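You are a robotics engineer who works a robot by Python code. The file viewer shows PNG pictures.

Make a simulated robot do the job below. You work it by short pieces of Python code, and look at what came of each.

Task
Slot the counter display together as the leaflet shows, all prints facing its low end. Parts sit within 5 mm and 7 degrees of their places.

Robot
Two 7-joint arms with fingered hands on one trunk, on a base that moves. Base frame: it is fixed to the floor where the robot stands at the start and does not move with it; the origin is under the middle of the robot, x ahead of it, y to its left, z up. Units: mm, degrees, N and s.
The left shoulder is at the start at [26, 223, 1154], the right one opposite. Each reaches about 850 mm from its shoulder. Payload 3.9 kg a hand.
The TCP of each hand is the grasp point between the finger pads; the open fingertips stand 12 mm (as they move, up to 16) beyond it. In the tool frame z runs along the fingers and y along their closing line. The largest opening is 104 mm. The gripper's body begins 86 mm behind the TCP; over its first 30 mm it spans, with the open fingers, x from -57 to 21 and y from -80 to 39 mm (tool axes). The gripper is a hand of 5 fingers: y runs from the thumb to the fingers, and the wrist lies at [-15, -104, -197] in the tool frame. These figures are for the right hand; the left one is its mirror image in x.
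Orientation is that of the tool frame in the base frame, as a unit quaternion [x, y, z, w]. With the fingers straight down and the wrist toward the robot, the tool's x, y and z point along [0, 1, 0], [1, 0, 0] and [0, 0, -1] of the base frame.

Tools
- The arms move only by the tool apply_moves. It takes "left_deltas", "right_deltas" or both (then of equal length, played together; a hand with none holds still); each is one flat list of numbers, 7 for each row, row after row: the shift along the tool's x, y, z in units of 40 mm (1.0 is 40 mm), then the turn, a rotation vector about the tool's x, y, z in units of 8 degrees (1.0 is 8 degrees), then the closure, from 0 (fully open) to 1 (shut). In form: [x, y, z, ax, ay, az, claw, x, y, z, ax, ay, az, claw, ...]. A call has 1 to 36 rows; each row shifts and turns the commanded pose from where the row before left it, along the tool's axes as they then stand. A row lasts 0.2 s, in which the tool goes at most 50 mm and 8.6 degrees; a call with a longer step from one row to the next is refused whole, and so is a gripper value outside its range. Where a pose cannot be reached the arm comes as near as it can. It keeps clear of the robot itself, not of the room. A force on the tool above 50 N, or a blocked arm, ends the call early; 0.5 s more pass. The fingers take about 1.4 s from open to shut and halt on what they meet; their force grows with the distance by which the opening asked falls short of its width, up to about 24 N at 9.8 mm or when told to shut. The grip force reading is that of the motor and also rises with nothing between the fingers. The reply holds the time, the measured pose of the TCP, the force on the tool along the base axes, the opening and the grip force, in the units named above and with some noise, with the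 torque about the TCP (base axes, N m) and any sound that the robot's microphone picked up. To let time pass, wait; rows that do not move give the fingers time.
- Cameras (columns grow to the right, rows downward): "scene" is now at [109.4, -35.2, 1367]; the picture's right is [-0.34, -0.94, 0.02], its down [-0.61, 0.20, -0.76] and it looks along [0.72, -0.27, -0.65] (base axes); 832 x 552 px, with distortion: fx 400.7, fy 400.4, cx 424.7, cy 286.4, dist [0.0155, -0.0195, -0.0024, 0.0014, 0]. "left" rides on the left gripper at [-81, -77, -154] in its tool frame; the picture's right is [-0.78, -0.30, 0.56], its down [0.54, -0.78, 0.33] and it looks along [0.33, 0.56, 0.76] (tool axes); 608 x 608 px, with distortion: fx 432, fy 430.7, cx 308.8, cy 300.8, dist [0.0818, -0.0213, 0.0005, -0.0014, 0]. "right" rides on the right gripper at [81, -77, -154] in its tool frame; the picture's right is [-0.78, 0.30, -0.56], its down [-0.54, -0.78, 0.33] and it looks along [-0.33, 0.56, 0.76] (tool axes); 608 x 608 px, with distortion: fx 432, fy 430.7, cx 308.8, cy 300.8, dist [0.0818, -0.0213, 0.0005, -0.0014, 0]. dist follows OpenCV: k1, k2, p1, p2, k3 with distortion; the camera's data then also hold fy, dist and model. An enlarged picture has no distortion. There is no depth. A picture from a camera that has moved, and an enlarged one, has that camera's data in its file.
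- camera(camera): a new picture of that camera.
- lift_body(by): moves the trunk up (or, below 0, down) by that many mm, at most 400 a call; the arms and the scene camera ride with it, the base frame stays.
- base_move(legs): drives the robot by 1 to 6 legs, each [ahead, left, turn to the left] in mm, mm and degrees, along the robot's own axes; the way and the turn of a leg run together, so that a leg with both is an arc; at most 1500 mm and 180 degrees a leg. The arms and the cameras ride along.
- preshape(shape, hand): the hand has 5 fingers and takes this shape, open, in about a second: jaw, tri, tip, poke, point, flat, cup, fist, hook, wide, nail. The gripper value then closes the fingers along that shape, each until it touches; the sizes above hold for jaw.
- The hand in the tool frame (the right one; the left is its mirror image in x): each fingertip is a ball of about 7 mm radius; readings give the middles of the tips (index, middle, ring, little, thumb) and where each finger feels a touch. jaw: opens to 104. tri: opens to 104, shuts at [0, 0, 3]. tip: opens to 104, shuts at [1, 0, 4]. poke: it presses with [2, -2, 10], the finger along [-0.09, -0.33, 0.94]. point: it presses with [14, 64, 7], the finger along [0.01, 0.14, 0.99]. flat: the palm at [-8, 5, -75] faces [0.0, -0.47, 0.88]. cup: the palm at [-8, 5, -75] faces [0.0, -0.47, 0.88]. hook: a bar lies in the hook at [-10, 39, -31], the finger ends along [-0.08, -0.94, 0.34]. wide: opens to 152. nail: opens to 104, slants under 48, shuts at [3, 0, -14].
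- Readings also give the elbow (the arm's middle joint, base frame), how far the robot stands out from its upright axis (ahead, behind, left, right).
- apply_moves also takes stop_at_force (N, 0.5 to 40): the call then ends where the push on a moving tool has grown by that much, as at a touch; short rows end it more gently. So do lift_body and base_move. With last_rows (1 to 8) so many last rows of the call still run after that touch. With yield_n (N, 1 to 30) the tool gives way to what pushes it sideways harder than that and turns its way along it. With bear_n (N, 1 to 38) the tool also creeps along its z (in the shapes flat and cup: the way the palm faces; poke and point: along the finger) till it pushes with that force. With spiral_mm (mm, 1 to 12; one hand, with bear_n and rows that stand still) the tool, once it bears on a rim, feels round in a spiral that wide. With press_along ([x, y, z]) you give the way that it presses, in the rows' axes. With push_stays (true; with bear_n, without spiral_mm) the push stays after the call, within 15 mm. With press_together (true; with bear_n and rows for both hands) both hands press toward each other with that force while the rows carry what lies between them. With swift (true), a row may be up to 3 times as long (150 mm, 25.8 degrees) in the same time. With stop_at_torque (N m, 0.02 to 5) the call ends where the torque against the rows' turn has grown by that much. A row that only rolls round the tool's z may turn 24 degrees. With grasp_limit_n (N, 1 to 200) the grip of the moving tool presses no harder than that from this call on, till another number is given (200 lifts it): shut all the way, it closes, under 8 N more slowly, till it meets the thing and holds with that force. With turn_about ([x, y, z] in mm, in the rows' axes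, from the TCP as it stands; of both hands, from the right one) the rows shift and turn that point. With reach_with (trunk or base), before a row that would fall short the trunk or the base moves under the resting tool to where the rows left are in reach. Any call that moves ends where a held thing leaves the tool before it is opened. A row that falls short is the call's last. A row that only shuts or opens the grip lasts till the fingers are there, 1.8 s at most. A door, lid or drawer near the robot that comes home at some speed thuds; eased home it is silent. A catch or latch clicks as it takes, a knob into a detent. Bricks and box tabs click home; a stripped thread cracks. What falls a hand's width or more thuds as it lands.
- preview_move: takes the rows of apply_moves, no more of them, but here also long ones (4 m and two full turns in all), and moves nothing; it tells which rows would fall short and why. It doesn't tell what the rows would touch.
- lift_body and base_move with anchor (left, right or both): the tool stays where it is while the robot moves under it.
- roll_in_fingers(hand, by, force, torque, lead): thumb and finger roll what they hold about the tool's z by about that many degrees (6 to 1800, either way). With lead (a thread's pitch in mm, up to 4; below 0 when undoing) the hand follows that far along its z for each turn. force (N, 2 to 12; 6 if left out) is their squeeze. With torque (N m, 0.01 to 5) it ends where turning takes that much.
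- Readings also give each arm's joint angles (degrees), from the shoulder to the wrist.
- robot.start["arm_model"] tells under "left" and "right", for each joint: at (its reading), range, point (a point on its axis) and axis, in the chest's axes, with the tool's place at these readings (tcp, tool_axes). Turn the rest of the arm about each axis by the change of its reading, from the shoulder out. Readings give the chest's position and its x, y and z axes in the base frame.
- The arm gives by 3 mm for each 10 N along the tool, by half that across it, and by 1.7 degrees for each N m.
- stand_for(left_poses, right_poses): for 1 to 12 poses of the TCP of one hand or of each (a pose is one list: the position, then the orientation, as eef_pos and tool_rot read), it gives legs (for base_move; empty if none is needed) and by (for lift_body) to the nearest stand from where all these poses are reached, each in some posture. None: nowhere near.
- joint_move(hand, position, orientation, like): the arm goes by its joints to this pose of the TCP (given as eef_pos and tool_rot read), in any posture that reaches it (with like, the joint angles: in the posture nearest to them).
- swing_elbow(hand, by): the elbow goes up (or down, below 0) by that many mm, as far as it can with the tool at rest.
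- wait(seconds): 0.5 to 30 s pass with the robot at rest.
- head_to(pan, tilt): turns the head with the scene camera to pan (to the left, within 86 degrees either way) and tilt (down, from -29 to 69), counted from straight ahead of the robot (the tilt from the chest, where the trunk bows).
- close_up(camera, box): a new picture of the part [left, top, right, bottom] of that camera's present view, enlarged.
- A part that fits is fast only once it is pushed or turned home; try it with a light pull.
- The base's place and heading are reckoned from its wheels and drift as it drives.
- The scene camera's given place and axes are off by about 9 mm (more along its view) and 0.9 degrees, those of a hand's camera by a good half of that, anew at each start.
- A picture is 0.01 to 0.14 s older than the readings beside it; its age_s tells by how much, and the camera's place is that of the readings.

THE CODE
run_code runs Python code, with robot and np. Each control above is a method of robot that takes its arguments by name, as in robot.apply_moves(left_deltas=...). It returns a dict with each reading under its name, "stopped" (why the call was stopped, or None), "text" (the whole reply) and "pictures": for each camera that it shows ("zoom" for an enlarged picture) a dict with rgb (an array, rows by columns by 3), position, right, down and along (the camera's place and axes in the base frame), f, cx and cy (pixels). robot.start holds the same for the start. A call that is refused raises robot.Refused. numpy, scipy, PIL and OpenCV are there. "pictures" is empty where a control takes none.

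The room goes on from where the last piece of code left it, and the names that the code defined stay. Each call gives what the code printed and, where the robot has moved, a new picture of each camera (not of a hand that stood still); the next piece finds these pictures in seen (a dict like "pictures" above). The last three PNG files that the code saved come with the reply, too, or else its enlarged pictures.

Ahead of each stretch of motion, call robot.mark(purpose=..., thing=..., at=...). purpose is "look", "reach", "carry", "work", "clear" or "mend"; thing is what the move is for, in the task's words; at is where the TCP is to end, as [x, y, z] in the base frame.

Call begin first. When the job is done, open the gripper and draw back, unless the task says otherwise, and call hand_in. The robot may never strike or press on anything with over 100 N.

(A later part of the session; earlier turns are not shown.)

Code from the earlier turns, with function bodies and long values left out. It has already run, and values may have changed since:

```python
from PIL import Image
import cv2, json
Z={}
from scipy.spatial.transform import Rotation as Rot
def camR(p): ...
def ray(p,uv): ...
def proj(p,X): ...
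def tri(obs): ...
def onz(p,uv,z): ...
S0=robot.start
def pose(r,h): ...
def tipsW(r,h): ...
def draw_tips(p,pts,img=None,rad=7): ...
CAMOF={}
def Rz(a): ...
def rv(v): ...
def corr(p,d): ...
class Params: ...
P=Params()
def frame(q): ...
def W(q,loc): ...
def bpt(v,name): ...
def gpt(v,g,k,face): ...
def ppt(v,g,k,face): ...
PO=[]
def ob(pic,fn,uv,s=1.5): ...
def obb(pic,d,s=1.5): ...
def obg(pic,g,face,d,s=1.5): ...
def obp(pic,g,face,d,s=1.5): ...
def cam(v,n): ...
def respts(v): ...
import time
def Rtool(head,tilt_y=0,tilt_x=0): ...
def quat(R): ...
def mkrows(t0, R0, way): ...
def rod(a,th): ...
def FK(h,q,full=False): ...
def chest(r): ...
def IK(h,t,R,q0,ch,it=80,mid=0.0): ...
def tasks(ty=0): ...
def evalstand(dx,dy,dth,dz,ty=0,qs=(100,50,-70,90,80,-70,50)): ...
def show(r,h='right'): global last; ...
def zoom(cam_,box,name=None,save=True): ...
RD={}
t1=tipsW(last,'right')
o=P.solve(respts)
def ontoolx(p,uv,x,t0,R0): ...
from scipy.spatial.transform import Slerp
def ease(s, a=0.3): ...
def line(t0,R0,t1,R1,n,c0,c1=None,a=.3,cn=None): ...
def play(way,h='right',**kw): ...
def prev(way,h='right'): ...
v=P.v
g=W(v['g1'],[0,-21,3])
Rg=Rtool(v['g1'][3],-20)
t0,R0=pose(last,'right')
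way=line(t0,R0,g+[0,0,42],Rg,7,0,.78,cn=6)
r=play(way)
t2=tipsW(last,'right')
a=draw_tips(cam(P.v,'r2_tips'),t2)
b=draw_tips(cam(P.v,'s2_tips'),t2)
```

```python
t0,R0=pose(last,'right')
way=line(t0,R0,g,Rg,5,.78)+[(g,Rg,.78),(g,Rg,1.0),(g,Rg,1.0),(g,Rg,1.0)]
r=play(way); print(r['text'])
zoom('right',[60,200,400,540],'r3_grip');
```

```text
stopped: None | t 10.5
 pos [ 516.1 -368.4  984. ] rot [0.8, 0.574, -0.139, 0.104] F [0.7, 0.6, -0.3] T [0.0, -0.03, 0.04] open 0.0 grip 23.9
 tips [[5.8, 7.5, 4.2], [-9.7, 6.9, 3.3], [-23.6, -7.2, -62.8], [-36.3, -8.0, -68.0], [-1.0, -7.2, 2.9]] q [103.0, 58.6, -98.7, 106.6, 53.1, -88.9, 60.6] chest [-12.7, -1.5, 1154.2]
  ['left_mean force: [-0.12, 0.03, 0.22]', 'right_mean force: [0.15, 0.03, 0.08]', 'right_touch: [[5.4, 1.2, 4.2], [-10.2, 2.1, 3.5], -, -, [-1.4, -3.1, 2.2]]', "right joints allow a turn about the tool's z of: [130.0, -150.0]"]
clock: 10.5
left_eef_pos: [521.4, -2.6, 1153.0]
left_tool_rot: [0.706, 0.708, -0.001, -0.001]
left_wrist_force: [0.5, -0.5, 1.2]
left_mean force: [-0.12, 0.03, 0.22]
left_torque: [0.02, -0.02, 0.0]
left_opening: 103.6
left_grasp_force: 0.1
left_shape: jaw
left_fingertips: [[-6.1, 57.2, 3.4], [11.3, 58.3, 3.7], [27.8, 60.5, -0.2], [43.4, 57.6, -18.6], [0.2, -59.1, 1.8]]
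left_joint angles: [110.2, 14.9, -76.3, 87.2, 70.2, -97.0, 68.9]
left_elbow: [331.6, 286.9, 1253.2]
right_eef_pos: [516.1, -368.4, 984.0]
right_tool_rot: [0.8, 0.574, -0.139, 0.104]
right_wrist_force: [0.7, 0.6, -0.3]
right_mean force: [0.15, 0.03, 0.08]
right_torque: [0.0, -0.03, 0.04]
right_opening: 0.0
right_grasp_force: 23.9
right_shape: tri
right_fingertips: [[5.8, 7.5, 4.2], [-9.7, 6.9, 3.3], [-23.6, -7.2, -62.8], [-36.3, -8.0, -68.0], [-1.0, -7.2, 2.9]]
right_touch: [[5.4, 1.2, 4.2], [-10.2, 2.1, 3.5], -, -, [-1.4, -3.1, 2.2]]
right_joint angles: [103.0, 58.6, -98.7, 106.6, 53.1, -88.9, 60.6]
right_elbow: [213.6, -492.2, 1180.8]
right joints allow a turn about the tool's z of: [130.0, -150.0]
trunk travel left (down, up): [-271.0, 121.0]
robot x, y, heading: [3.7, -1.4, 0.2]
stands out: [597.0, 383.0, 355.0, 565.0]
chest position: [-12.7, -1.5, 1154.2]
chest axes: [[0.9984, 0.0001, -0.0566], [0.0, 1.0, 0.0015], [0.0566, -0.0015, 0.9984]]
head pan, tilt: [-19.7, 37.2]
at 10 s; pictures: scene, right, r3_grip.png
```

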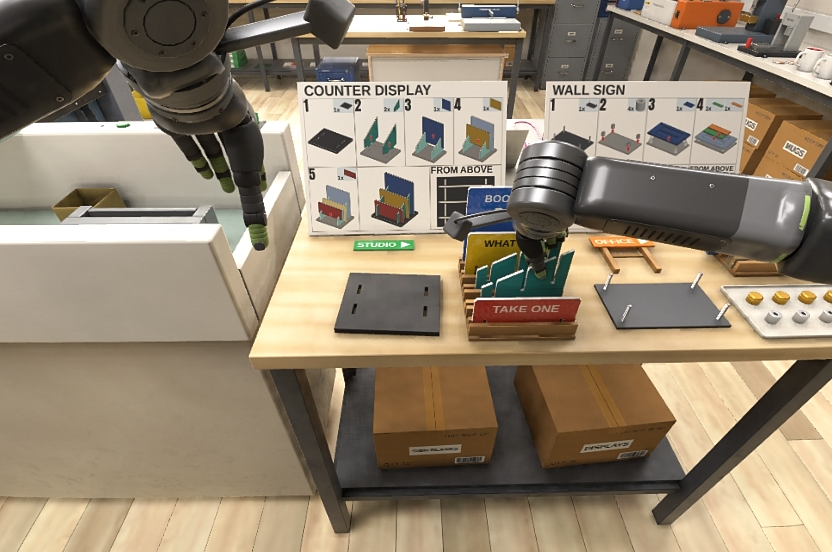

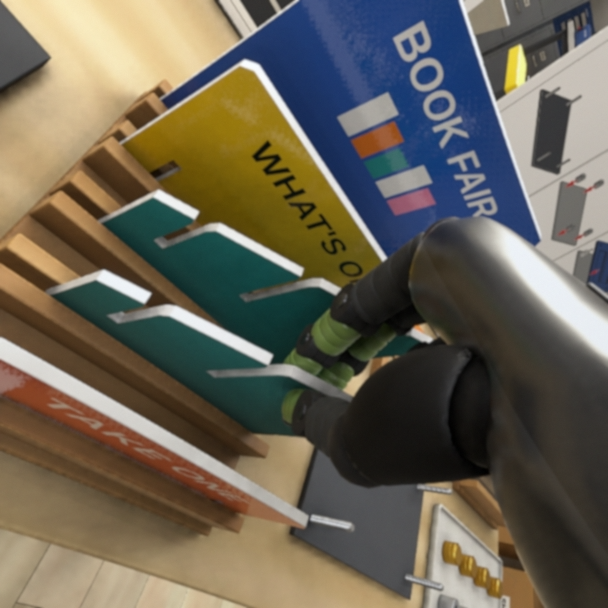

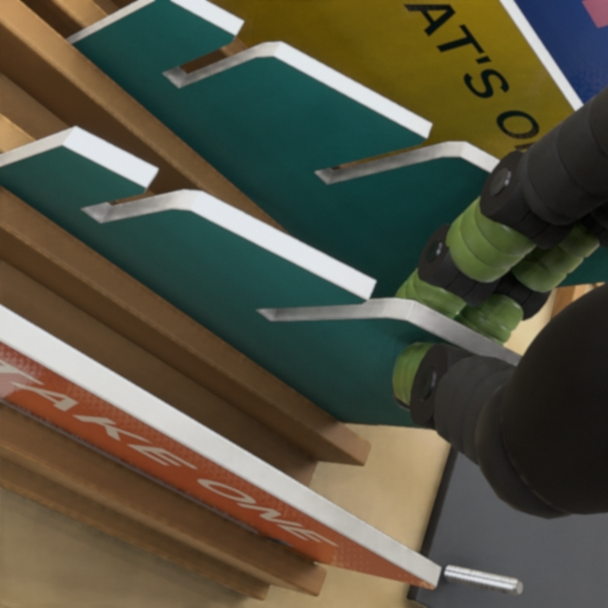

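```python
def Tm(t,R): M=np.eye(4);M[:3,:3]=R;M[:3,3]=t;return M
def Tq(q): return Tm(*frame(np.array(q,float)))
def ap(T,X): return np.atleast_2d(X)@T[:3,:3].T+T[:3,3]
def Ttool(r,h='right'): return Tm(*pose(r,h))
def gcloud():
    ys=np.linspace(-64,65.5,27); pts=[]
    for y in ys:
        top=5.7-.544*y
        for z in np.linspace(-90,top,14): pts.append([0,y,z])
    return np.array(pts)
def pcloud(H,w=80): return np.array([[0,y,z] for y in np.linspace(-w,w,33) for z in np.linspace(-H,0,int(H/5))])
HAND=np.array([[x,y,z] for x in(-9,9) for y,z in((10,3),(14,-8),(20,-33),(28,-77))]+[[0,-10,3],[0,-16,-17],[0,-22,-49],[0,-25,-90],[-25,0,-42],[-40,0,-45],[-25,20,-40],[-45,25,-77],[81,-77,-154],[-15,-104,-197],[-15,-60,-110]],float)
from scipy.spatial import cKDTree
def obstacles(v,names):
    pts=[]
    for n in names:
        if n[0]=='g': pts.append(ap(Tq(v[n]),gcloud()))
        else: pts.append(ap(Tq(v[n]),pcloud({'blue':168,'yel':107,'red':69}[n])))
    return np.vstack(pts)
def clear(way,Tin,cloud,obs):
    tr=cKDTree(obs); out=[]
    for t,R,c in way:
        T=Tm(t,R); a=tr.query(ap(T@Tin,cloud))[0].min() if cloud is not None else 0; b_=tr.query(ap(T,HAND))[0].min(); out.append((int(a),int(b_)))
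    return out
def sm(s,a,b): u=np.clip((s-a)/(b-a),0,1); return u*u*(3-2*u)
def arc(t0,R0,t1,R1,n,ztop,c,up=(0,.35),down=(.7,1),xy=(.15,.92),rot=(.25,.95),bulge=np.zeros(3),c1=None,cs=(0,1)):
    sl=Slerp([0,1],Rot.from_matrix([R0,R1])); way=[]; c1=c if c1 is None else c1
    for i in range(1,n+1):
        s=i/n; u=sm(s,*xy); t=t0+(t1-t0)*u+np.array(bulge)*4*u*(1-u)
        t[2]=t0[2]+(ztop-t0[2])*sm(s,*up)+(t1[2]-ztop)*sm(s,*down)
        w=float(ease(np.clip((s-rot[0])/(rot[1]-rot[0]),0,1),.2))
        way.append((t,sl(min(w,1)).as_matrix(),c+(c1-c)*np.clip((s-cs[0])/(cs[1]-cs[0]),0,1)))
    return way
def steps(way,h='right'):
    t0,R0=pose(last,h); a=np.array(mkrows(t0,R0,way)).reshape(-1,7); return np.linalg.norm(a[:,:3],axis=1).max()*40,np.linalg.norm(a[:,3:6],axis=1).max()*8
v=P.v
Tin=np.linalg.inv(Ttool(last))@Tq(v['g1'])
def side_goal(v,sgn,z):
    c=W(v['base'],[0.2+0.6,sgn*v['bdim'][3],0]); return Tq([c[0],c[1],z,v['base'][3]+90])
Tg=side_goal(v,1,v['g1'][2]+28)@np.linalg.inv(Tin)
t0,R0=pose(last,'right')
way=arc(t0,R0,Tg[:3,3],Tg[:3,:3],21,t0[2]+85,1.0,up=(0,.33),down=(.62,1),xy=(.16,.92),rot=(.3,.97),bulge=Rz(-18)@np.array([-25,15,0]))
print(steps(way),clear(way,Tin,gcloud(),obstacles(v,['g2','red','yel','blue'])))
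print(np.array([w[0] for w in way]).round(0))
prev(way)
```

```text
(np.float64(28.019392513042355), np.float64(7.667323255142271)) [(39, 24), (39, 26), (39, 32), (39, 42), (38, 58), (38, 75), (38, 87), (35, 98), (37, 99), (34, 100), (40, 106), (60, 118), (77, 134), (98, 148), (120, 158), (141, 166), (160, 174), (175, 179), (183, 175), (185, 171), (185, 169)]
[[ 516. -368.  989.]
 [ 516. -368. 1001.]
 [ 516. -368. 1018.]
 [ 516. -367. 1036.]
 [ 518. -358. 1053.]
 [ 521. -344. 1065.]
 [ 526. -324. 1069.]
 [ 533. -301. 1069.]
 [ 542. -277. 1069.]
 [ 552. -251. 1069.]
 [ 565. -226. 1069.]
 [ 578. -202. 1069.]
 [ 593. -180. 1069.]
 [ 608. -161. 1067.]
 [ 623. -144. 1060.]
 [ 637. -131. 1051.]
 [ 648. -121. 1041.]
 [ 656. -114. 1030.]
 [ 660. -111. 1021.]
 [ 660. -111. 1014.]
 [ 660. -111. 1012.]]
every row is in reach
right fingertips at the last pose, as now bent (base frame): [[658.0, -103.0, 1005.0], [671.0, -109.0, 1011.0], [657.0, -118.0, 1078.0], [666.0, -122.0, 1086.0], [658.0, -118.0, 1008.0]]
at 10 s; pictures: scene
```

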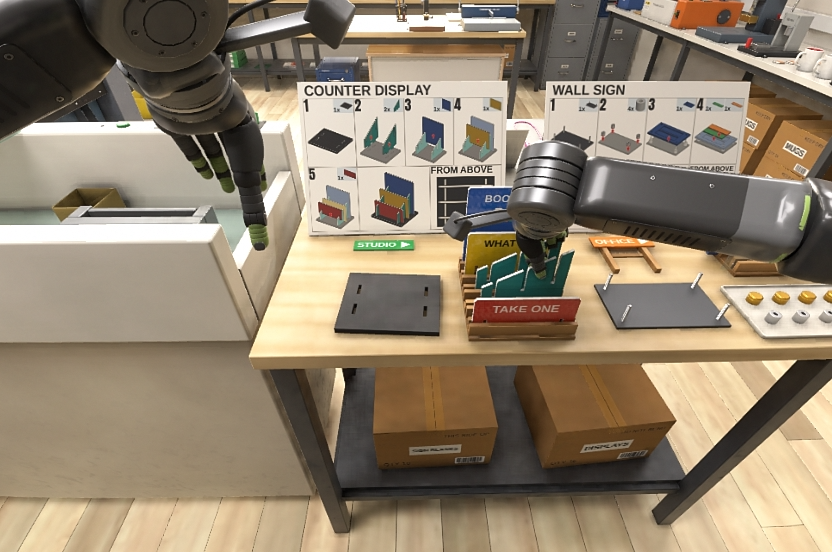

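```python
robot.mark(purpose='carry',thing='first green side',at=[float(x) for x in Tg[:3,3]-[0,0,26]])
r=play(way)
zoom('right',[0,180,330,510],'r4_a')
zoom('scene',[310,225,460,345],'s4_a')
zoom('left',[420,150,608,370],'l4_a');
```

```text
stopped: None | t 15.2
 pos [ 659.8 -111.  1010.2] rot [0.192, 0.966, -0.031, 0.173] F [-0.7, 0.2, -0.3] T [-0.02, -0.02, 0.0] open 0.3 grip 24.0
 tips [[5.9, 5.5, 4.3], [-13.9, 6.2, 4.1], [-25.4, -3.5, -65.8], [-37.7, -5.6, -69.5], [-2.2, -7.8, 3.2]] q [93.7, 28.6, -81.7, 68.1, 90.3, -56.3, -35.8] chest [-12.6, -1.3, 1155.4]
  ['right_touch: [[5.4, 1.7, 4.4], [-14.4, 1.3, 2.3], -, -, [-3.2, -3.4, 3.6]]', "right joints allow a turn about the tool's z of: [110.0, -40.0]"]
at 15 s; pictures: scene, right, r4_a.png, s4_a.png, l4_a.png
```

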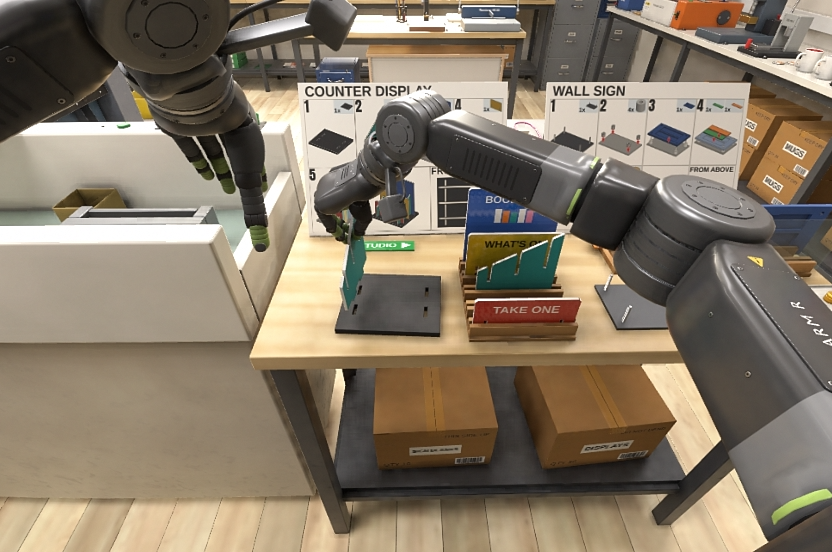

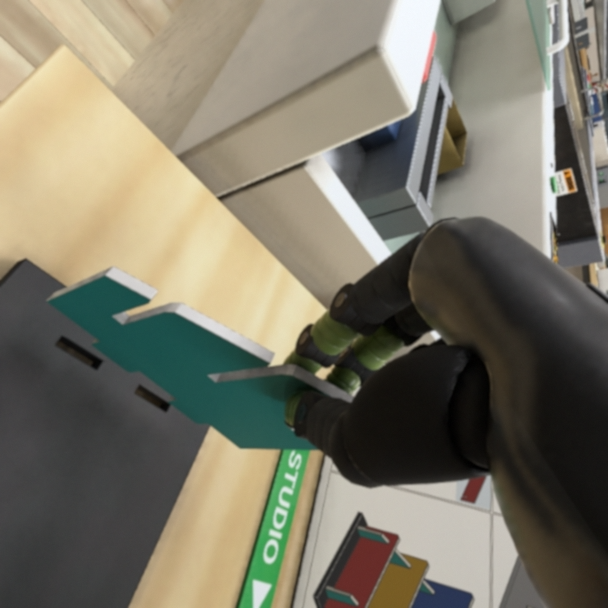

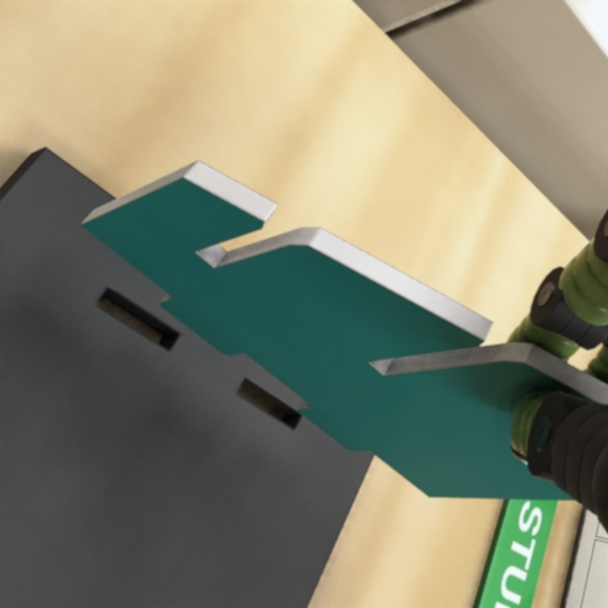

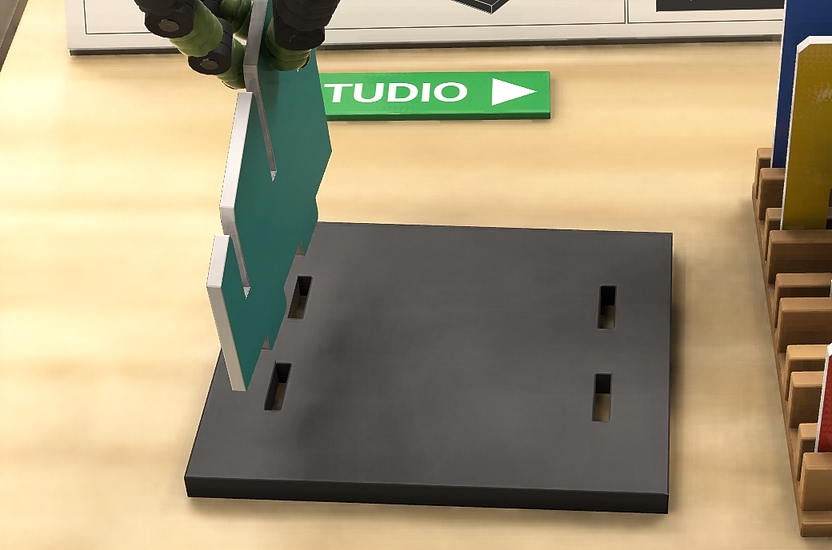

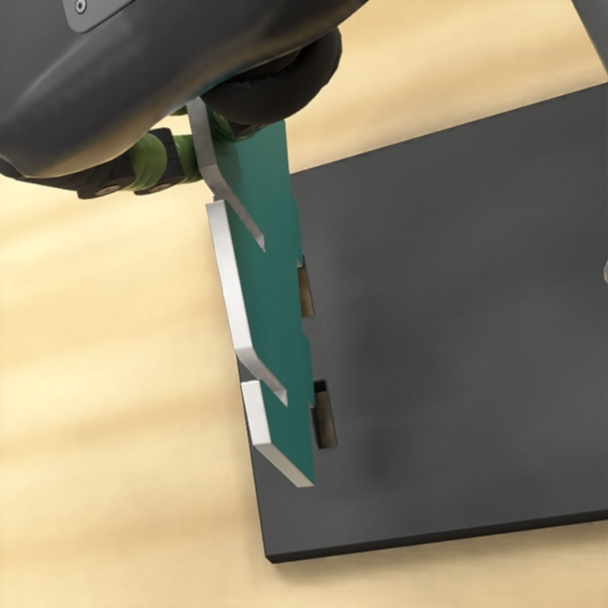

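```python
zoom('right',[40,285,210,455],'r4_b')
zoom('scene',[300,250,439,342],'s4_b')
zoom('left',[470,215,590,335],'l4_b');
```

```text
at 15 s; pictures: r4_b.png, s4_b.png, l4_b.png
```

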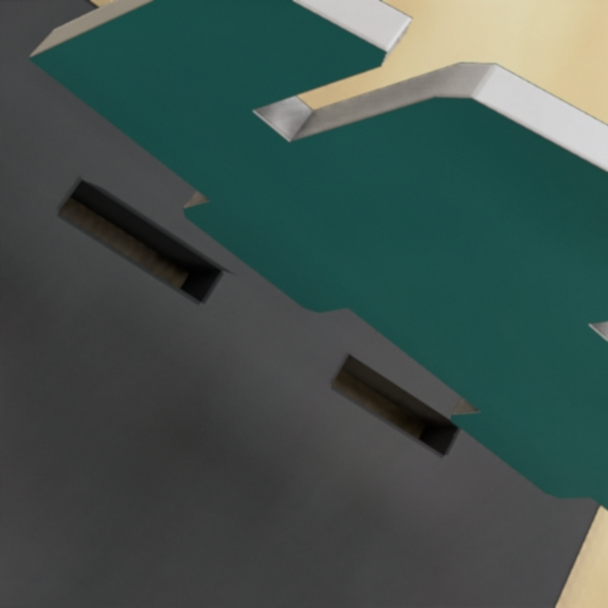

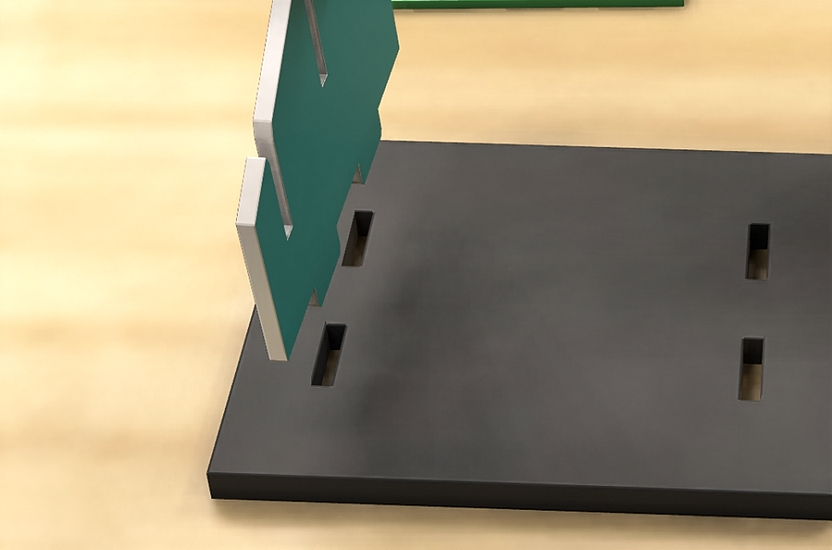

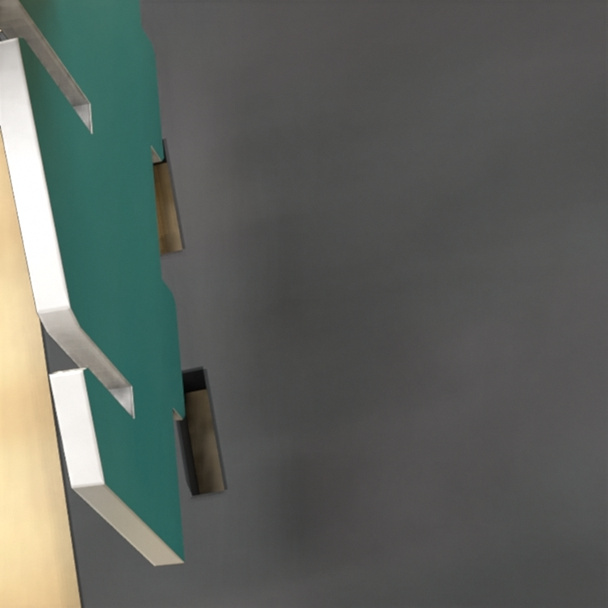

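```python
for a,b_ in(('r4_a','r4_b'),('s4_a','s4_b'),('l4_a','l4_b')): print(Z[a]['position']-Z[b_]['position'],np.degrees(Rot.from_matrix(camR(Z[a]).T@camR(Z[b_])).as_rotvec()))
from scipy.ndimage import map_coordinates, gaussian_filter
from matplotlib.path import Path as MPath
```

```text
[0. 0. 0.] [0. 0. 0.]
[0. 0. 0.] [0. 0. 0.]
[0. 0. 0.] [0. 0. 0.]
Traceback (most recent call last):
  File "code23", line 4, in <module>
    from matplotlib.path import Path as MPath
ModuleNotFoundError: No module named 'matplotlib'
at 15 s; pictures: none, as the robot has not moved
```

```python
import copy
P0=copy.deepcopy(P)
def inpoly(pl,q):
    x,y=q[:,0][:,None],q[:,1][:,None]; a=pl; b_=np.roll(pl,-1,0)
    c=((a[:,1]>y)!=(b_[:,1]>y))&(x<(b_[:,0]-a[:,0])*(y-a[:,1])/(b_[:,1]-a[:,1]+1e-12)+a[:,0])
    return c.sum(1)%2==1
def side_poly(v):
    L,h0,h1,pit,sw,b1,b2,b3,cw,chh,tp,tl,td,tc=v['sd']
    top=lambda y:h0+(h1-h0)*(L-y)/(2*L)
    p=[(L,0),(L,h0)]
    for yc,bb in((pit,b1),(0,b2),(-pit,b3)):
        a,b_=yc+sw/2,yc-sw/2
        p+=[(a+cw,top(a+cw)),(a,top(a)-chh),(a,bb),(b_,bb),(b_,top(b_)-chh),(b_-cw,top(b_-cw))]
    p+=[(-L,h1),(-L,0)]
    for yc in(-tp,tp):
        a,b_=yc-tl/2,yc+tl/2
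        p+=[(a,0),(a,-td+tc),(a+tc,-td),(b_-tc,-td),(b_,-td+tc),(b_,0)]
    return np.array(p)
def panel_poly(v,n):
    w,c,sp,sw,cw=v['pd']; H,sh=v['h_'+n]
    p=[(w,0),(w,H-c),(w-c,H),(-w+c,H),(-w,H-c),(-w,0)]
    for yc in(-sp,sp):
        a,b_=yc-sw/2,yc+sw/2
        p+=[(a-cw,0),(a,cw),(a,sh),(b_,sh),(b_,cw),(b_+cw,0)]
    return np.array(p)
def poly(v,kind): return side_poly(v) if kind=='side' else panel_poly(v,kind)
def verts(v,kind):
    if kind=='base':
        D,Wd,T,sy,sx,sl,ws=v['bd']; out=[]
        rect=lambda x,y,a,b_,z:[(x+a,y+b_,z),(x-a,y+b_,z),(x-a,y-b_,z),(x+a,y-b_,z)]
        out=rect(0,0,D/2,Wd/2,0)+rect(0,0,D/2,Wd/2,-T)
        for y in(sy,-sy):
            for x in(sx,-sx): out+=rect(x,y,sl/2,ws/2,0)
        return np.array(out)
    pl=poly(v,kind); h=v['th'][0]/2
    return np.vstack([np.c_[np.full(len(pl),-h),pl],np.c_[np.full(len(pl),h),pl]])
def edges(v,kind,o):
    # visible edges for a camera at local point o
    V=verts(v,kind); E=[]
    if kind=='base':
        for k in(0,8,12,16,20): E+=[(k+i,k+(i+1)%4) for i in range(4)]
        return V,E
    n=len(V)//2; pl=V[:n,1:]; area=np.sum(pl[:,0]*np.roll(pl[:,1],-1)-pl[:,1]*np.roll(pl[:,0],-1))
    wall=[]
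    for i in range(n):
        d=pl[(i+1)%n]-pl[i]; nn=np.array([d[1],-d[0]])*np.sign(area); nn/=np.linalg.norm(nn)+1e-9
        wall.append(nn@(o[1:]-pl[i])/np.linalg.norm(o[1:]-pl[i]))
    for i in range(n):
        j=(i+1)%n
        for f,off in((-1,0),(1,n)):
            facing=f*o[0]>v['th'][0]/2
            if (facing and not -0.01<wall[i]<0.06) or wall[i]>0.06: E.append((i+off,j+off))
        if wall[i]*wall[i-1]<0 and min(abs(wall[i]),abs(wall[i-1]))>.05: E.append((i,i+n))
    return V,E
def hidden(v,objs,o,X):
    hid=np.zeros(len(X),bool)
    for nm,kind in objs:
        Ti=np.linalg.inv(Tq(v[nm])); ol=ap(Ti,o)[0]; Xl=ap(Ti,X); d=ol-Xl; d/=np.linalg.norm(d,axis=1)[:,None]
        if kind=='base': hid|=(Xl[:,2]<0.3)&(abs(Xl[:,0])<v['bd'][0]/2+5)&(abs(Xl[:,1])<v['bd'][1]/2+5)&(Xl[:,2]<-.3); continue
        pl=poly(v,kind); h=v['th'][0]/2
        for x in np.linspace(-h*.9,h*.9,5):
            s=(x-Xl[:,0])/(d[:,0]+1e-12); q=Xl+d*s[:,None]
            hid|=(s>0.8)&inpoly(pl,q[:,1:])
    return hid
def pkey(n): return 'n_%s_%s'%(CAMOF[n],RD[n]['clock'] if n in RD else 0.0)
def cam(v,n):
    q=corr(Z[n],v['c_'+CAMOF[n]]); k=pkey(n)
    return corr(q,v[k]) if k in v else q
_sm={}
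def measure(v,n,objs,use=None,rng=5,step=7,thr=5,mask=None):
    c=cam(v,n); o=c['position']; H,Wi=Z[n]['rgb'].shape[:2]
    if n not in _sm: _sm[n]=gaussian_filter((Z[n]['rgb']/255.)**1.0*255,(.8,.8,0))
    im=_sm[n]; out=[]
    for nm,kind in objs:
        if use is not None and nm not in use: continue
        T=Tq(v[nm]); V,E=edges(v,kind,ap(np.linalg.inv(T),o)[0]); VW=ap(T,V); U=proj(c,VW)
        I=[];J=[];Sx=[];N=[]
        for i,j in E:
            d=U[j]-U[i]; L=np.linalg.norm(d)
            if L<9 or L>5000: continue
            k=int(min(max(1,(L-6)/step),25))
            for s in (np.arange(k)+.5)/k*(L-6)/L+3/L: I.append(i);J.append(j);Sx.append(s);N.append([-d[1]/L,d[0]/L])
        if not I: continue
        I,J,Sx,N=map(np.array,(I,J,Sx,N)); X=VW[I]*(1-Sx[:,None])+VW[J]*Sx[:,None]; u=proj(c,X)
        ok=(u[:,0]>rng+2)&(u[:,0]<Wi-rng-3)&(u[:,1]>rng+2)&(u[:,1]<H-rng-3)&~hidden(v,objs,o,X)
        if mask is not None: ok&=~mask(c,X,u)
        I,J,Sx,N,u=I[ok],J[ok],Sx[ok],N[ok],u[ok]
        if not len(I): continue
        ds=np.arange(-rng-1,rng+1.01,.5); Tn=np.c_[-N[:,1],N[:,0]]; prof=0
        for tt in(-1.5,0,1.5):
            pts=u[:,None]+N[:,None]*ds[None,:,None]+Tn[:,None]*tt
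            prof=prof+np.stack([map_coordinates(im[...,k],[pts[...,1],pts[...,0]],order=1,mode='nearest') for k in range(3)],-1)/3
        gr=np.linalg.norm(prof[:,2:]-prof[:,:-2],axis=2); dd=ds[1:-1]
        pk=np.zeros_like(gr,bool); pk[:,1:-1]=(gr[:,1:-1]>=gr[:,:-2])&(gr[:,1:-1]>gr[:,2:])
        sc=np.where(pk,np.sqrt(gr)*np.exp(-.5*(dd/(rng*.8))**2),0); k=sc.argmax(1); a=np.arange(len(k))
        good=(sc[a,k]>0)&(gr[a,k]>thr); k=np.clip(k,1,gr.shape[1]-2)
        den=gr[a,k-1]-2*gr[a,k]+gr[a,k+1]; off=dd[k]+.5*.5*(gr[a,k-1]-gr[a,k+1])/np.where(den==0,-1,den)
        m=u+N*off[:,None]
        if good.any(): out.append(dict(pic=n,obj=nm,kind=kind,I=I[good],J=J[good],S=Sx[good],N=N[good],m=m[good]))
    return out
def resedges(v,M,sig=1.2):
    cs={};vs={};r=[]
    for e in M:
        if e['pic'] not in cs: cs[e['pic']]=cam(v,e['pic'])
        if e['obj'] not in vs: vs[e['obj']]=ap(Tq(v[e['obj']]),verts(v,e['kind']))
        VW=vs[e['obj']]; X=VW[e['I']]*(1-e['S'][:,None])+VW[e['J']]*e['S'][:,None]
        r.append(np.sum((proj(cs[e['pic']],X)-e['m'])*e['N'],1)/sig)
    r=np.concatenate(r); return r/np.sqrt(1+r*r/3)**.7
def overlay(v,n,objs,M=None,sc=1):
    img=cv2.resize(Z[n]['rgb'],None,fx=sc,fy=sc,interpolation=cv2.INTER_CUBIC); c=cam(v,n); o=c['position']
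    for nm,kind in objs:
        T=Tq(v[nm]); V,E=edges(v,kind,ap(np.linalg.inv(T),o)[0]); VW=ap(T,V)
        X=np.vstack([np.linspace(VW[i],VW[j],int(np.linalg.norm(VW[i]-VW[j])/1.2)+2) for i,j in E]); X=X[~hidden(v,objs,o,X)]
        for u in (proj(c,X)+.5)*sc-.5:
            if 0<=u[0]<img.shape[1]-1 and 0<=u[1]<img.shape[0]-1: img[int(round(u[1])),int(round(u[0]))]=(255,0,255)
    return img
def handmask(r,h='right'):
    t,R=pose(r,h); tp=np.array(r[h+'_fingertips'])
    segs=[(tp[0],[8,20,-33],11),([8,20,-33],[8,28,-80],13),(tp[1],[-10,20,-33],11),([-10,20,-33],[-10,28,-80],13),(tp[4],[0,-18,-20],12),([0,-18,-20],[0,-24,-50],14),([0,-24,-50],[0,-22,-95],20),([-15,10,-90],[-15,-104,-197],42),([-30,0,-55],[-30,20,-50],20)]
    C=np.vstack([np.linspace(np.array(a,float),np.array(b_,float),10) for a,b_,_ in segs])@R.T+t; rad=np.repeat([s[2] for s in segs],10)
    def f(c,X,u):
        o=c['position']; d=X-o; L=np.linalg.norm(d,axis=1); d=d/L[:,None]
        s=(C-o)@d.T; dist=np.sqrt(np.maximum(np.sum((C-o)**2,1)[:,None]-s*s,0))
        return ((dist<rad[:,None])&(s<L[None]+5)&(s>0)).any(0)
    return f
v=P0.v
P=Params()
for k in('c_scene','c_right','c_left'): P.add(k,v[k],P0.pr[k][1],np.zeros(6))
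P.add('base',v['base']); P.add('bd',[143,169,9.8,59.7,24.9,24.9,5.8],[3,3,.01,2,2,2,1]); P.add('th',[4.75],[.5])
zb=78.5
P.add('sd',[64.7,zb-29.8,zb+40.6,44.8,5.3,zb-51.6,zb-37.8,zb-23.7,1.7,2,25,24,8.5,1.2],[2,5,5,2,1,5,5,5,1,1,2,2,3,1])
P.add('pd',[79.8,3.9,59.7,5.3,1.7],[1,.5,1,.5,.5])
for n,H,sh in(('blue',167,56),('yel',106,42),('red',68,28)):
    P.add('h_'+n,[H,sh],[4,4]); q=v[n].copy(); q[2]-=H; P.add(n,q,[5,5,5,2,1,.2],np.r_[q[:4],0,0])
for n in('g1','g2'):
    q=v[n].copy(); q[:3]=W(v[n],[0,.6,-zb]); P.add(n,q,[5,5,5,2,1,.2],np.r_[q[:4],0,0])
def qofT(T):
    R=T[:3,:3]; a=Rot.from_matrix(R).as_euler('ZYX',degrees=True); return np.r_[T[:3,3],a]
Tin=Tin@Tm([0,.6,-zb],np.eye(3))
P.add('held4',qofT(Ttool(last)@Tin),[10,10,10,5,5,5])
objs4=[('base','base'),('held4','side')]
Image.fromarray(np.hstack([overlay(P.v,n,objs4)[:550] for n in('r4_a','s4_b','l4_a')])).save('o1.png')
```

```text
at 15 s; pictures: none, as the robot has not moved
```

View /workdir/runs/start0/o1.png

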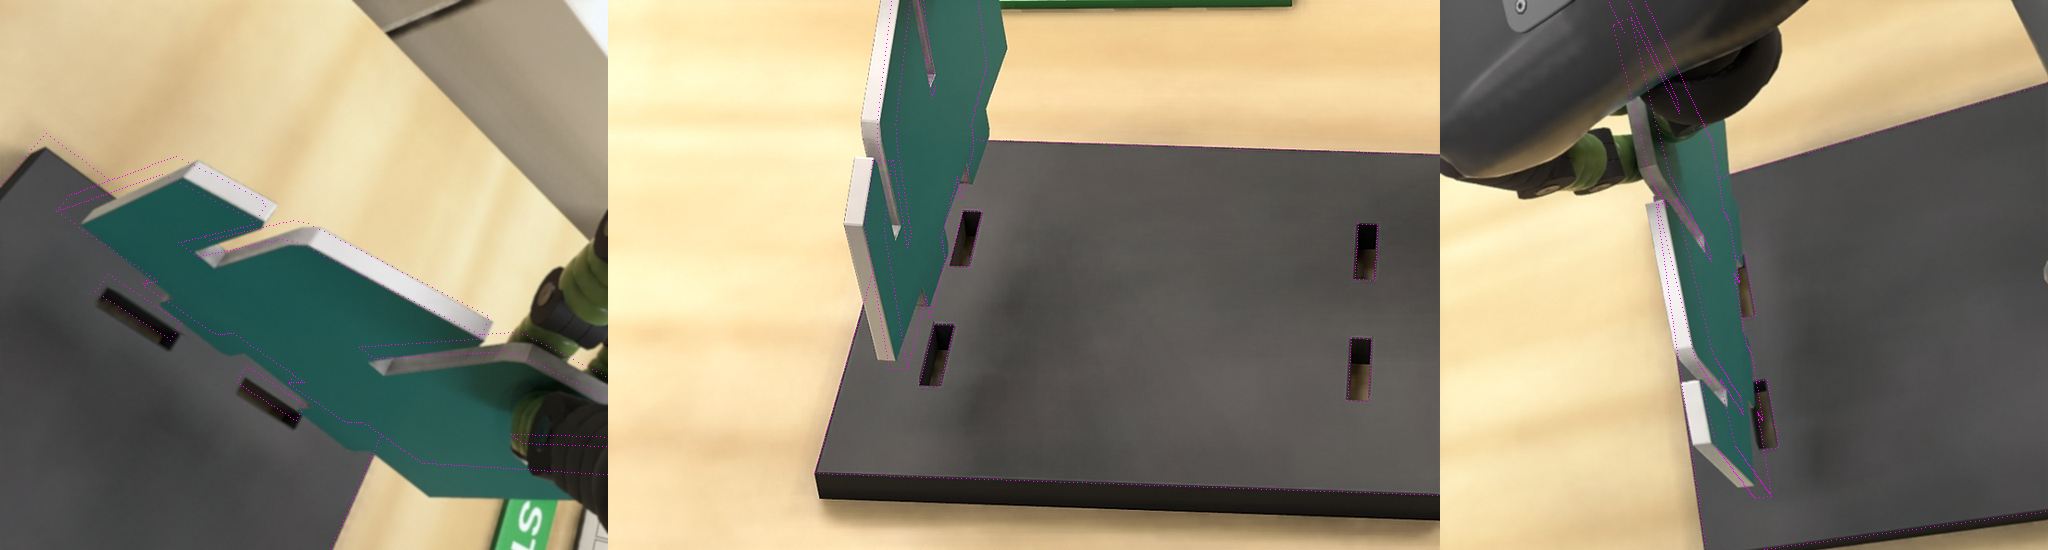

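```python
def resman(v,L,sig=2):
    r=[]
    for n,nm,kind,d in L:
        VW=ap(Tq(v[nm]),verts(v,kind)); r.append(((proj(cam(v,n),VW[list(d)])-np.array(list(d.values())))/sig).ravel())
    return np.concatenate(r)
MAN=[('r4_a','held4','side',{0:(83,224),1:(183,178),4:(195,252),5:(214,267),7:(307,245),10:(369,363),11:(383,375),21:(430,497),13:(524,362),35:(198,161),41:(321,227),42:(493,323),36:(277,204)}),
('s4_b','held4','side',{0:(287,360),1:(254,225),21:(399,47),34:(270,359),35:(236,224)}),
('l4_a','held4','side',{0:(314,486),1:(271,443),4:(287,405),10:(264,251),34:(298,487),35:(253,445)}),
('r4_b','base','base',{14:(57,213),13:(81,177),12:(226,270),15:(203,304),10:(331,386),9:(349,353),8:(461,428),11:(444,457)}),('r4_a','base','base',{1:(46,148)})]
rack5=[('g1','side'),('g2','side'),('red','red'),('yel','yel'),('blue','blue')]
VIEWS={}
for n in('base','r_base','l_base'): VIEWS[n]=([('base','base')],None,None)
for n in('s_green','s_red','s_blue','r_green','r1_green','r1_blue'): VIEWS[n]=(rack5,None,None)
VIEWS['r2_tips']=(rack5,None,handmask(RD['r2_tips']));VIEWS['s2_tips']=(rack5,None,handmask(RD['s2_tips']))
for n in('r4_a','r4_b','s4_a','s4_b','l4_a','l4_b'): VIEWS[n]=(objs4,None,handmask(RD[n]))
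def addnoise(names):
    for n in names:
        if pkey(n) not in P.v: P.add(pkey(n),np.zeros(6),[.35,.35,.35,.08,.08,.08])
addnoise(VIEWS)
TIPS=[(pic,fn,uv,s) for pic,fn,uv,s in PO if pic in('s_rhand','s_lhand','s1_hand','full0_right','full0_left')]
TIPS+=[('r2_tips',lambda v:t2[0],np.array([343,237.]),3),('r2_tips',lambda v:t2[1],np.array([406,274.]),3),('r2_tips',lambda v:t2[4],np.array([317,418.]),6)]
def restips(v): return np.concatenate([(proj(cam(v,pic),fn(v))[0]-uv)/s for pic,fn,uv,s in TIPS])
def rackmask(m):
    def f(c,X,u):
        z=(X[:,2]<924)
        return z|m(c,X,u) if m else z
    return f
def measall(names,rng):
    M=[]
    for n in names:
        objs,use,m=VIEWS[n]
        if objs is rack5: m=rackmask(m)
        M+=measure(P.v,n,objs,use,rng=rng,mask=m)
    return M
old=[n for n in VIEWS if '4_' not in n]
t=time.time()
M=measall(old,5)
P.solve(lambda v:np.r_[resedges(v,M,2),resman(v,MAN,1.5),restips(v)],nfev=12)
print(time.time()-t,P.cost)
for k in P.v: print(k,P.v[k])
```

```text
21.97988772392273 146.99441931787143
c_scene [ 0.52 -6.25 11.22 -0.66 -0.22  0.59]
c_right [ 1.02 -2.58  4.5  -0.31 -0.35  0.19]
c_left [ 3.21 -1.18  1.14  0.35  0.28 -0.22]
base [ 620.79 -160.92  890.87  -22.19]
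bd [143.02 169.47   9.8   59.82  24.92  24.99   5.94]
th [5.06]
sd [ 64.93  49.17 119.19  44.99   5.62  27.27  41.25  54.99   1.42   3.24  25.    24.     8.5    1.2 ]
pd [79.94  4.02 59.93  5.53  1.7 ]
h_blue [166.59  56.  ]
blue [ 638.08 -389.21  891.01  -18.88   -0.26   -0.34]
h_yel [106.51  40.29]
yel [ 598.65 -375.12  889.7   -18.37    0.16   -0.01]
h_red [67.36 28.  ]
red [ 484.97 -337.24  891.    -18.35   -0.02    0.04]
g1 [ 522.94 -349.99  898.69  -18.35   -0.1    -0.06]
g2 [ 560.86 -362.58  898.69  -18.34   -0.07   -0.04]
held4 [ 647.04 -108.35  925.61   63.04    1.81   -2.96]
n_scene_0.0 [ 0.01 -0.12  0.05  0.    0.01  0.01]
n_right_0.0 [-0.16  0.31  0.13 -0.08 -0.02 -0.  ]
n_left_0.0 [-0.01  0.01 -0.    0.01  0.   -0.02]
n_right_5.3 [-0.03 -0.08  0.01  0.01 -0.03 -0.01]
n_right_7.1 [ 0.1   0.11 -0.1  -0.03  0.02 -0.01]
n_scene_7.1 [ 0.05  0.   -0.05  0.01  0.02  0.01]
n_right_15.2 [ 0.11 -0.41 -0.    0.08  0.    0.04]
n_scene_15.2 [ 0.01  0.04 -0.01 -0.01 -0.   -0.  ]
n_left_15.2 [ 0.08 -0.04  0.01  0.01  0.02  0.  ]
at 15 s; pictures: none, as the robot has not moved
```

```python
for rng in(7,4):
    M=measall(VIEWS,rng)
    P.solve(lambda v:np.r_[resedges(v,M,1.5),resman(v,MAN,4),restips(v)],nfev=8)
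print(P.cost,sum(len(e['S']) for e in M))
for k in P.v: print(k,P.v[k],P.sd[k])
def rel(v,nm): return qofT(np.linalg.inv(Tq(v['base']))@Tq(v[nm]))
print('held in base frame',rel(P.v,'held4'))
Image.fromarray(np.hstack([overlay(P.v,n,objs4)[:550] for n in('r4_b','s4_b','l4_b')])).save('o4.png')
```

```text
246.76688618282597 6166
c_scene [ 0.47 -6.13 11.25 -0.64 -0.22  0.6 ] [0.84 0.7  0.63 0.07 0.09 0.07]
c_right [ 0.97 -2.6   4.55 -0.31 -0.32  0.21] [0.41 0.37 0.45 0.08 0.07 0.07]
c_left [ 3.55 -0.91  0.96  0.41  0.22 -0.23] [0.6  0.72 0.69 0.11 0.09 0.1 ]
base [ 621.31 -160.99  890.36  -22.19] [0.49 0.38 0.66 0.09]
bd [143.23 169.7    9.8   59.83  24.95  25.06   6.12] [0.23 0.25 0.01 0.09 0.06 0.1  0.04]
th [5.] [0.02]
sd [ 64.98  48.9  119.    45.01   5.65  27.11  40.97  54.73   1.45   3.8   25.    23.75   9.36   1.52] [0.09 0.19 0.28 0.06 0.03 0.17 0.22 0.28 0.07 0.16 0.08 0.15 0.11 0.29]
pd [79.96  4.02 60.1   5.2   1.7 ] [0.11 0.11 0.19 0.29 0.5 ]
h_blue [166.46  56.  ] [3.13 4.  ]
blue [ 638.32 -389.17  891.11  -18.74   -0.3    -0.22] [0.87 0.64 3.14 0.17 0.34 0.09]
h_yel [106.59  40.05] [2.47 2.48]
yel [ 599.13 -375.37  889.45  -18.41   -0.     -0.05] [0.62 0.49 2.5  0.12 0.28 0.09]
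h_red [67.29 28.  ] [3.13 4.  ]
red [ 485.21 -337.43  890.84  -18.39   -0.1     0.01] [0.49 0.42 3.14 0.11 0.32 0.1 ]
g1 [ 523.15 -350.13  898.75  -18.35   -0.14   -0.06] [0.39 0.41 0.61 0.1  0.12 0.07]
g2 [ 561.12 -362.75  898.71  -18.34   -0.12   -0.04] [0.43 0.44 0.63 0.11 0.14 0.08]
held4 [ 646.84 -108.45  925.95   63.03    2.09   -2.82] [0.5  0.39 0.62 0.09 0.08 0.1 ]
n_scene_0.0 [-0.   -0.1  -0.05 -0.01  0.01  0.  ] [0.31 0.31 0.26 0.05 0.05 0.05]
n_right_0.0 [-0.23  0.36  0.11 -0.09 -0.03 -0.01] [0.31 0.3  0.31 0.05 0.05 0.05]
n_left_0.0 [-0.01 -0.01  0.02  0.01 -0.   -0.02] [0.32 0.32 0.32 0.06 0.06 0.07]
n_right_5.3 [-0.1  -0.09  0.05  0.03 -0.04 -0.03] [0.27 0.27 0.23 0.05 0.06 0.05]
n_right_7.1 [ 0.07  0.12  0.01 -0.02  0.02 -0.01] [0.27 0.26 0.25 0.06 0.06 0.06]
n_scene_7.1 [0.03 0.   0.01 0.01 0.02 0.01] [0.32 0.32 0.28 0.05 0.05 0.05]
n_right_15.2 [ 0.27 -0.45 -0.14  0.06  0.03  0.06] [0.29 0.32 0.31 0.06 0.06 0.06]
n_scene_15.2 [ 0.03  0.02  0.03  0.01 -0.    0.01] [0.32 0.32 0.3  0.05 0.05 0.06]
n_left_15.2 [ 0.09 -0.01 -0.01  0.02  0.02  0.  ] [0.32 0.32 0.32 0.06 0.06 0.07]
held in base frame [ 3.79 58.29 35.59 85.22  2.09 -2.82]
at 15 s; pictures: none, as the robot has not moved
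```

View /workdir/runs/start0/o4.png

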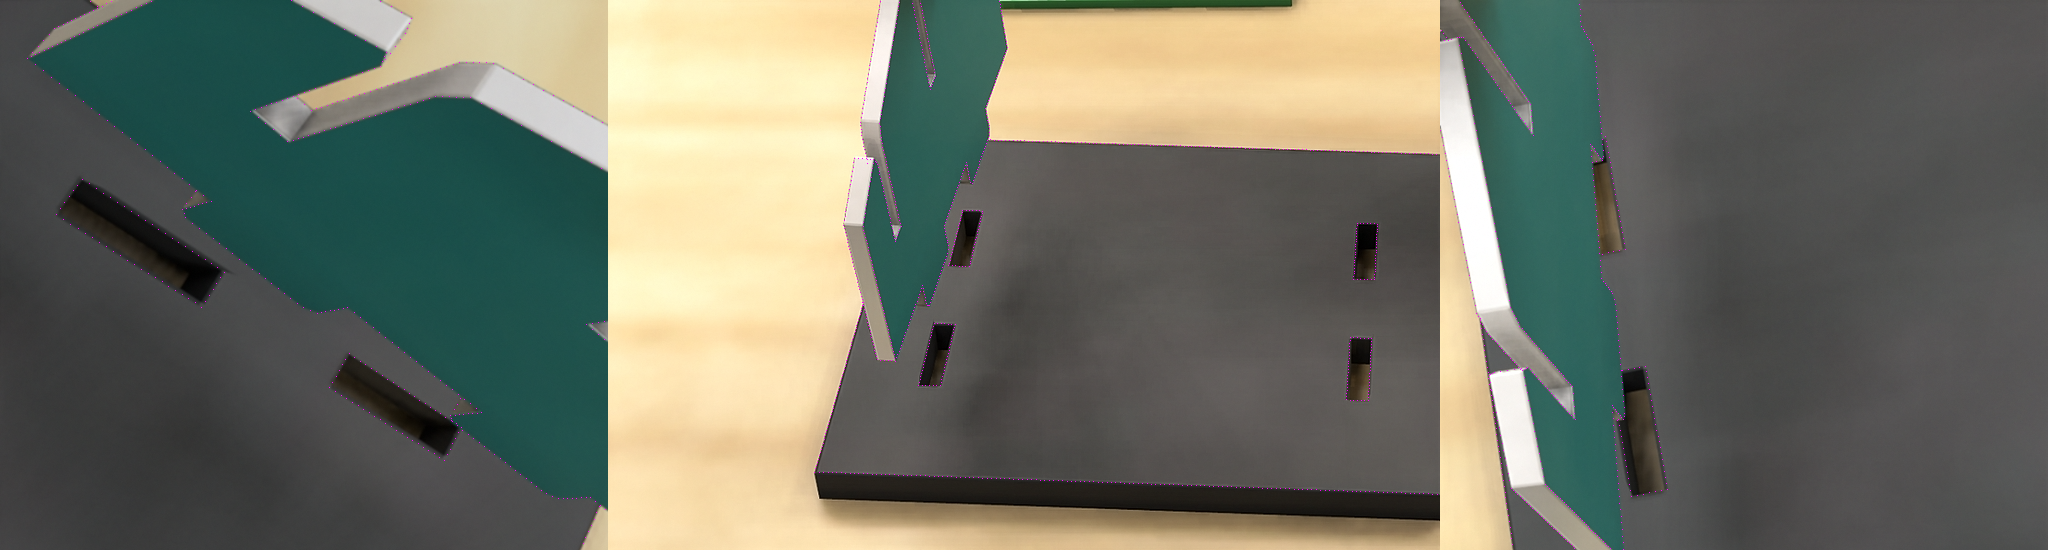

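```python
def autozoom(cam_,pts,name,minw,pad=1.15):
    full=robot.camera(camera=cam_)['pictures'][cam_]
    c=corr(full,P.v['c_'+cam_]); u=proj(c,pts); H,Wi=full['rgb'].shape[:2]
    lo=np.clip(u.min(0),0,[Wi,H]);hi=np.clip(u.max(0),0,[Wi,H]); ce=(lo+hi)/2
    w=min(Wi,max(minw,(hi-lo)[0]*pad,(hi-lo)[1]*pad*Wi/H)); h=w*H/Wi
    x0=np.clip(ce[0]-w/2,0,Wi-w);y0=np.clip(ce[1]-h/2,0,H-h)
    return zoom(cam_,[x0,y0,x0+w,y0+h],name,save=False)
def fit(names,objs,free,rngs=(12,7,4),extra=None,masks=None,use=None):
    addnoise(names); fr=list(free)+sorted({pkey(n) for n in names})
    for rng in rngs:
        M=[]
        for n in names: M+=measure(P.v,n,objs,use,rng=rng,mask=masks or handmask(RD[n]))
        P.solve((lambda v:resedges(v,M,1.5)) if extra is None else (lambda v:np.r_[resedges(v,M,1.5),extra(v)]),free=fr,nfev=8)
    out={}
    for e in M:
        r=resedges(P.v,[e],1.0); out[e['pic']+':'+e['obj']]=(len(r),round(float(np.median(abs(r))),2))
    print(out); return M
def sheet(names,objs,fn):
    Image.fromarray(np.hstack([np.pad(overlay(P.v,n,objs),((0,608-Z[n]['rgb'].shape[0]),(0,0),(0,0))) for n in names])).save(fn+'.png')
def goal_tool(Tin,loc): return Tq(P.v['base'])@Tq(loc)@np.linalg.inv(Tin)
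Tin=np.linalg.inv(Ttool(last))@Tq(P.v['held4'])
Tg=goal_tool(Tin,[0,59.85,12.6,90])
t0,R0=pose(last,'right')
way=line(t0,R0,Tg[:3,3],Tg[:3,:3],5,1.0); print(Tg[:3,3],steps(way))
r=play(way)
def look_side(tag,placed=(),cams=('right','scene','left')):
    nm='held'+tag; P.add(nm,qofT(Ttool(last)@Tin),[10,10,10,5,5,5])
    objs=[('base','base'),(nm,'side')]+list(placed)
    pts=ap(Tq(P.v[nm]),[[0,65,0],[0,-65,0],[0,65,50],[0,0,60],[0,40,-25],[0,-40,-25]])
    names=[]
    for c_ in cams:
        n=c_[0]+tag; autozoom(c_,pts,n,139 if c_=='scene' else 130); names.append(n)
    P.add('base',P.v['base'],[.5,.5,.1,.3])
    fit(names,objs,[nm,'base']+[p[0] for p in placed])
    print('base',P.v['base'],'held rel',rel(P.v,nm),'in hand',qofT(Tm([0,0,0],Rtool(0,-20))@np.linalg.inv(Ttool(last))@Tq(P.v[nm])))
    sheet(names,objs,'ov'+tag); return np.linalg.inv(Ttool(last))@Tq(P.v[nm])
print('in hand before',qofT(Tm([0,0,0],Rtool(0,-20))@Tin))
Tin=look_side('5')
```

```text
[ 659.7  -111.45  986.56] (np.float64(6.7548346207453385), np.float64(1.68158663282925))
stopped: None | t 16.6
 pos [ 660.7 -110.2  986.7] rot [0.154, 0.977, 0.0, 0.151] F [0.7, 1.1, -0.2] T [0.03, 0.03, 0.0] open 0.0 grip 24.2
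 tips [[9.8, 3.2, 4.0], [-11.9, 5.8, 4.0], [-25.4, -3.5, -65.8], [-37.7, -5.6, -69.5], [-2.0, -8.7, 2.6]] q [89.5, 28.1, -78.3, 63.8, 96.4, -56.9, -46.2] chest [-12.6, -1.2, 1155.4]
  ['right_touch: [[9.0, -0.4, 2.9], [-13.1, 1.9, 3.9], -, -, [-1.2, -3.8, 3.1]]', "right joints allow a turn about the tool's z of: [120.0, -40.0]"]
in hand before [ -3.13  13.3  -84.18  -4.55   2.48  -2.61]
{'r5:base': (16, 0.58), 'r5:held5': (72, 1.23), 's5:base': (66, 0.22), 's5:held5': (59, 1.63), 'l5:base': (32, 0.22), 'l5:held5': (31, 1.37)}
base [ 621.02 -160.85  890.36  -22.21] held rel [ 3.11 61.58 10.76 89.57 -0.67 -2.57] in hand [ -3.11  10.2  -86.14  -5.22   1.72  -5.64]
at 17 s; pictures: scene, right
```

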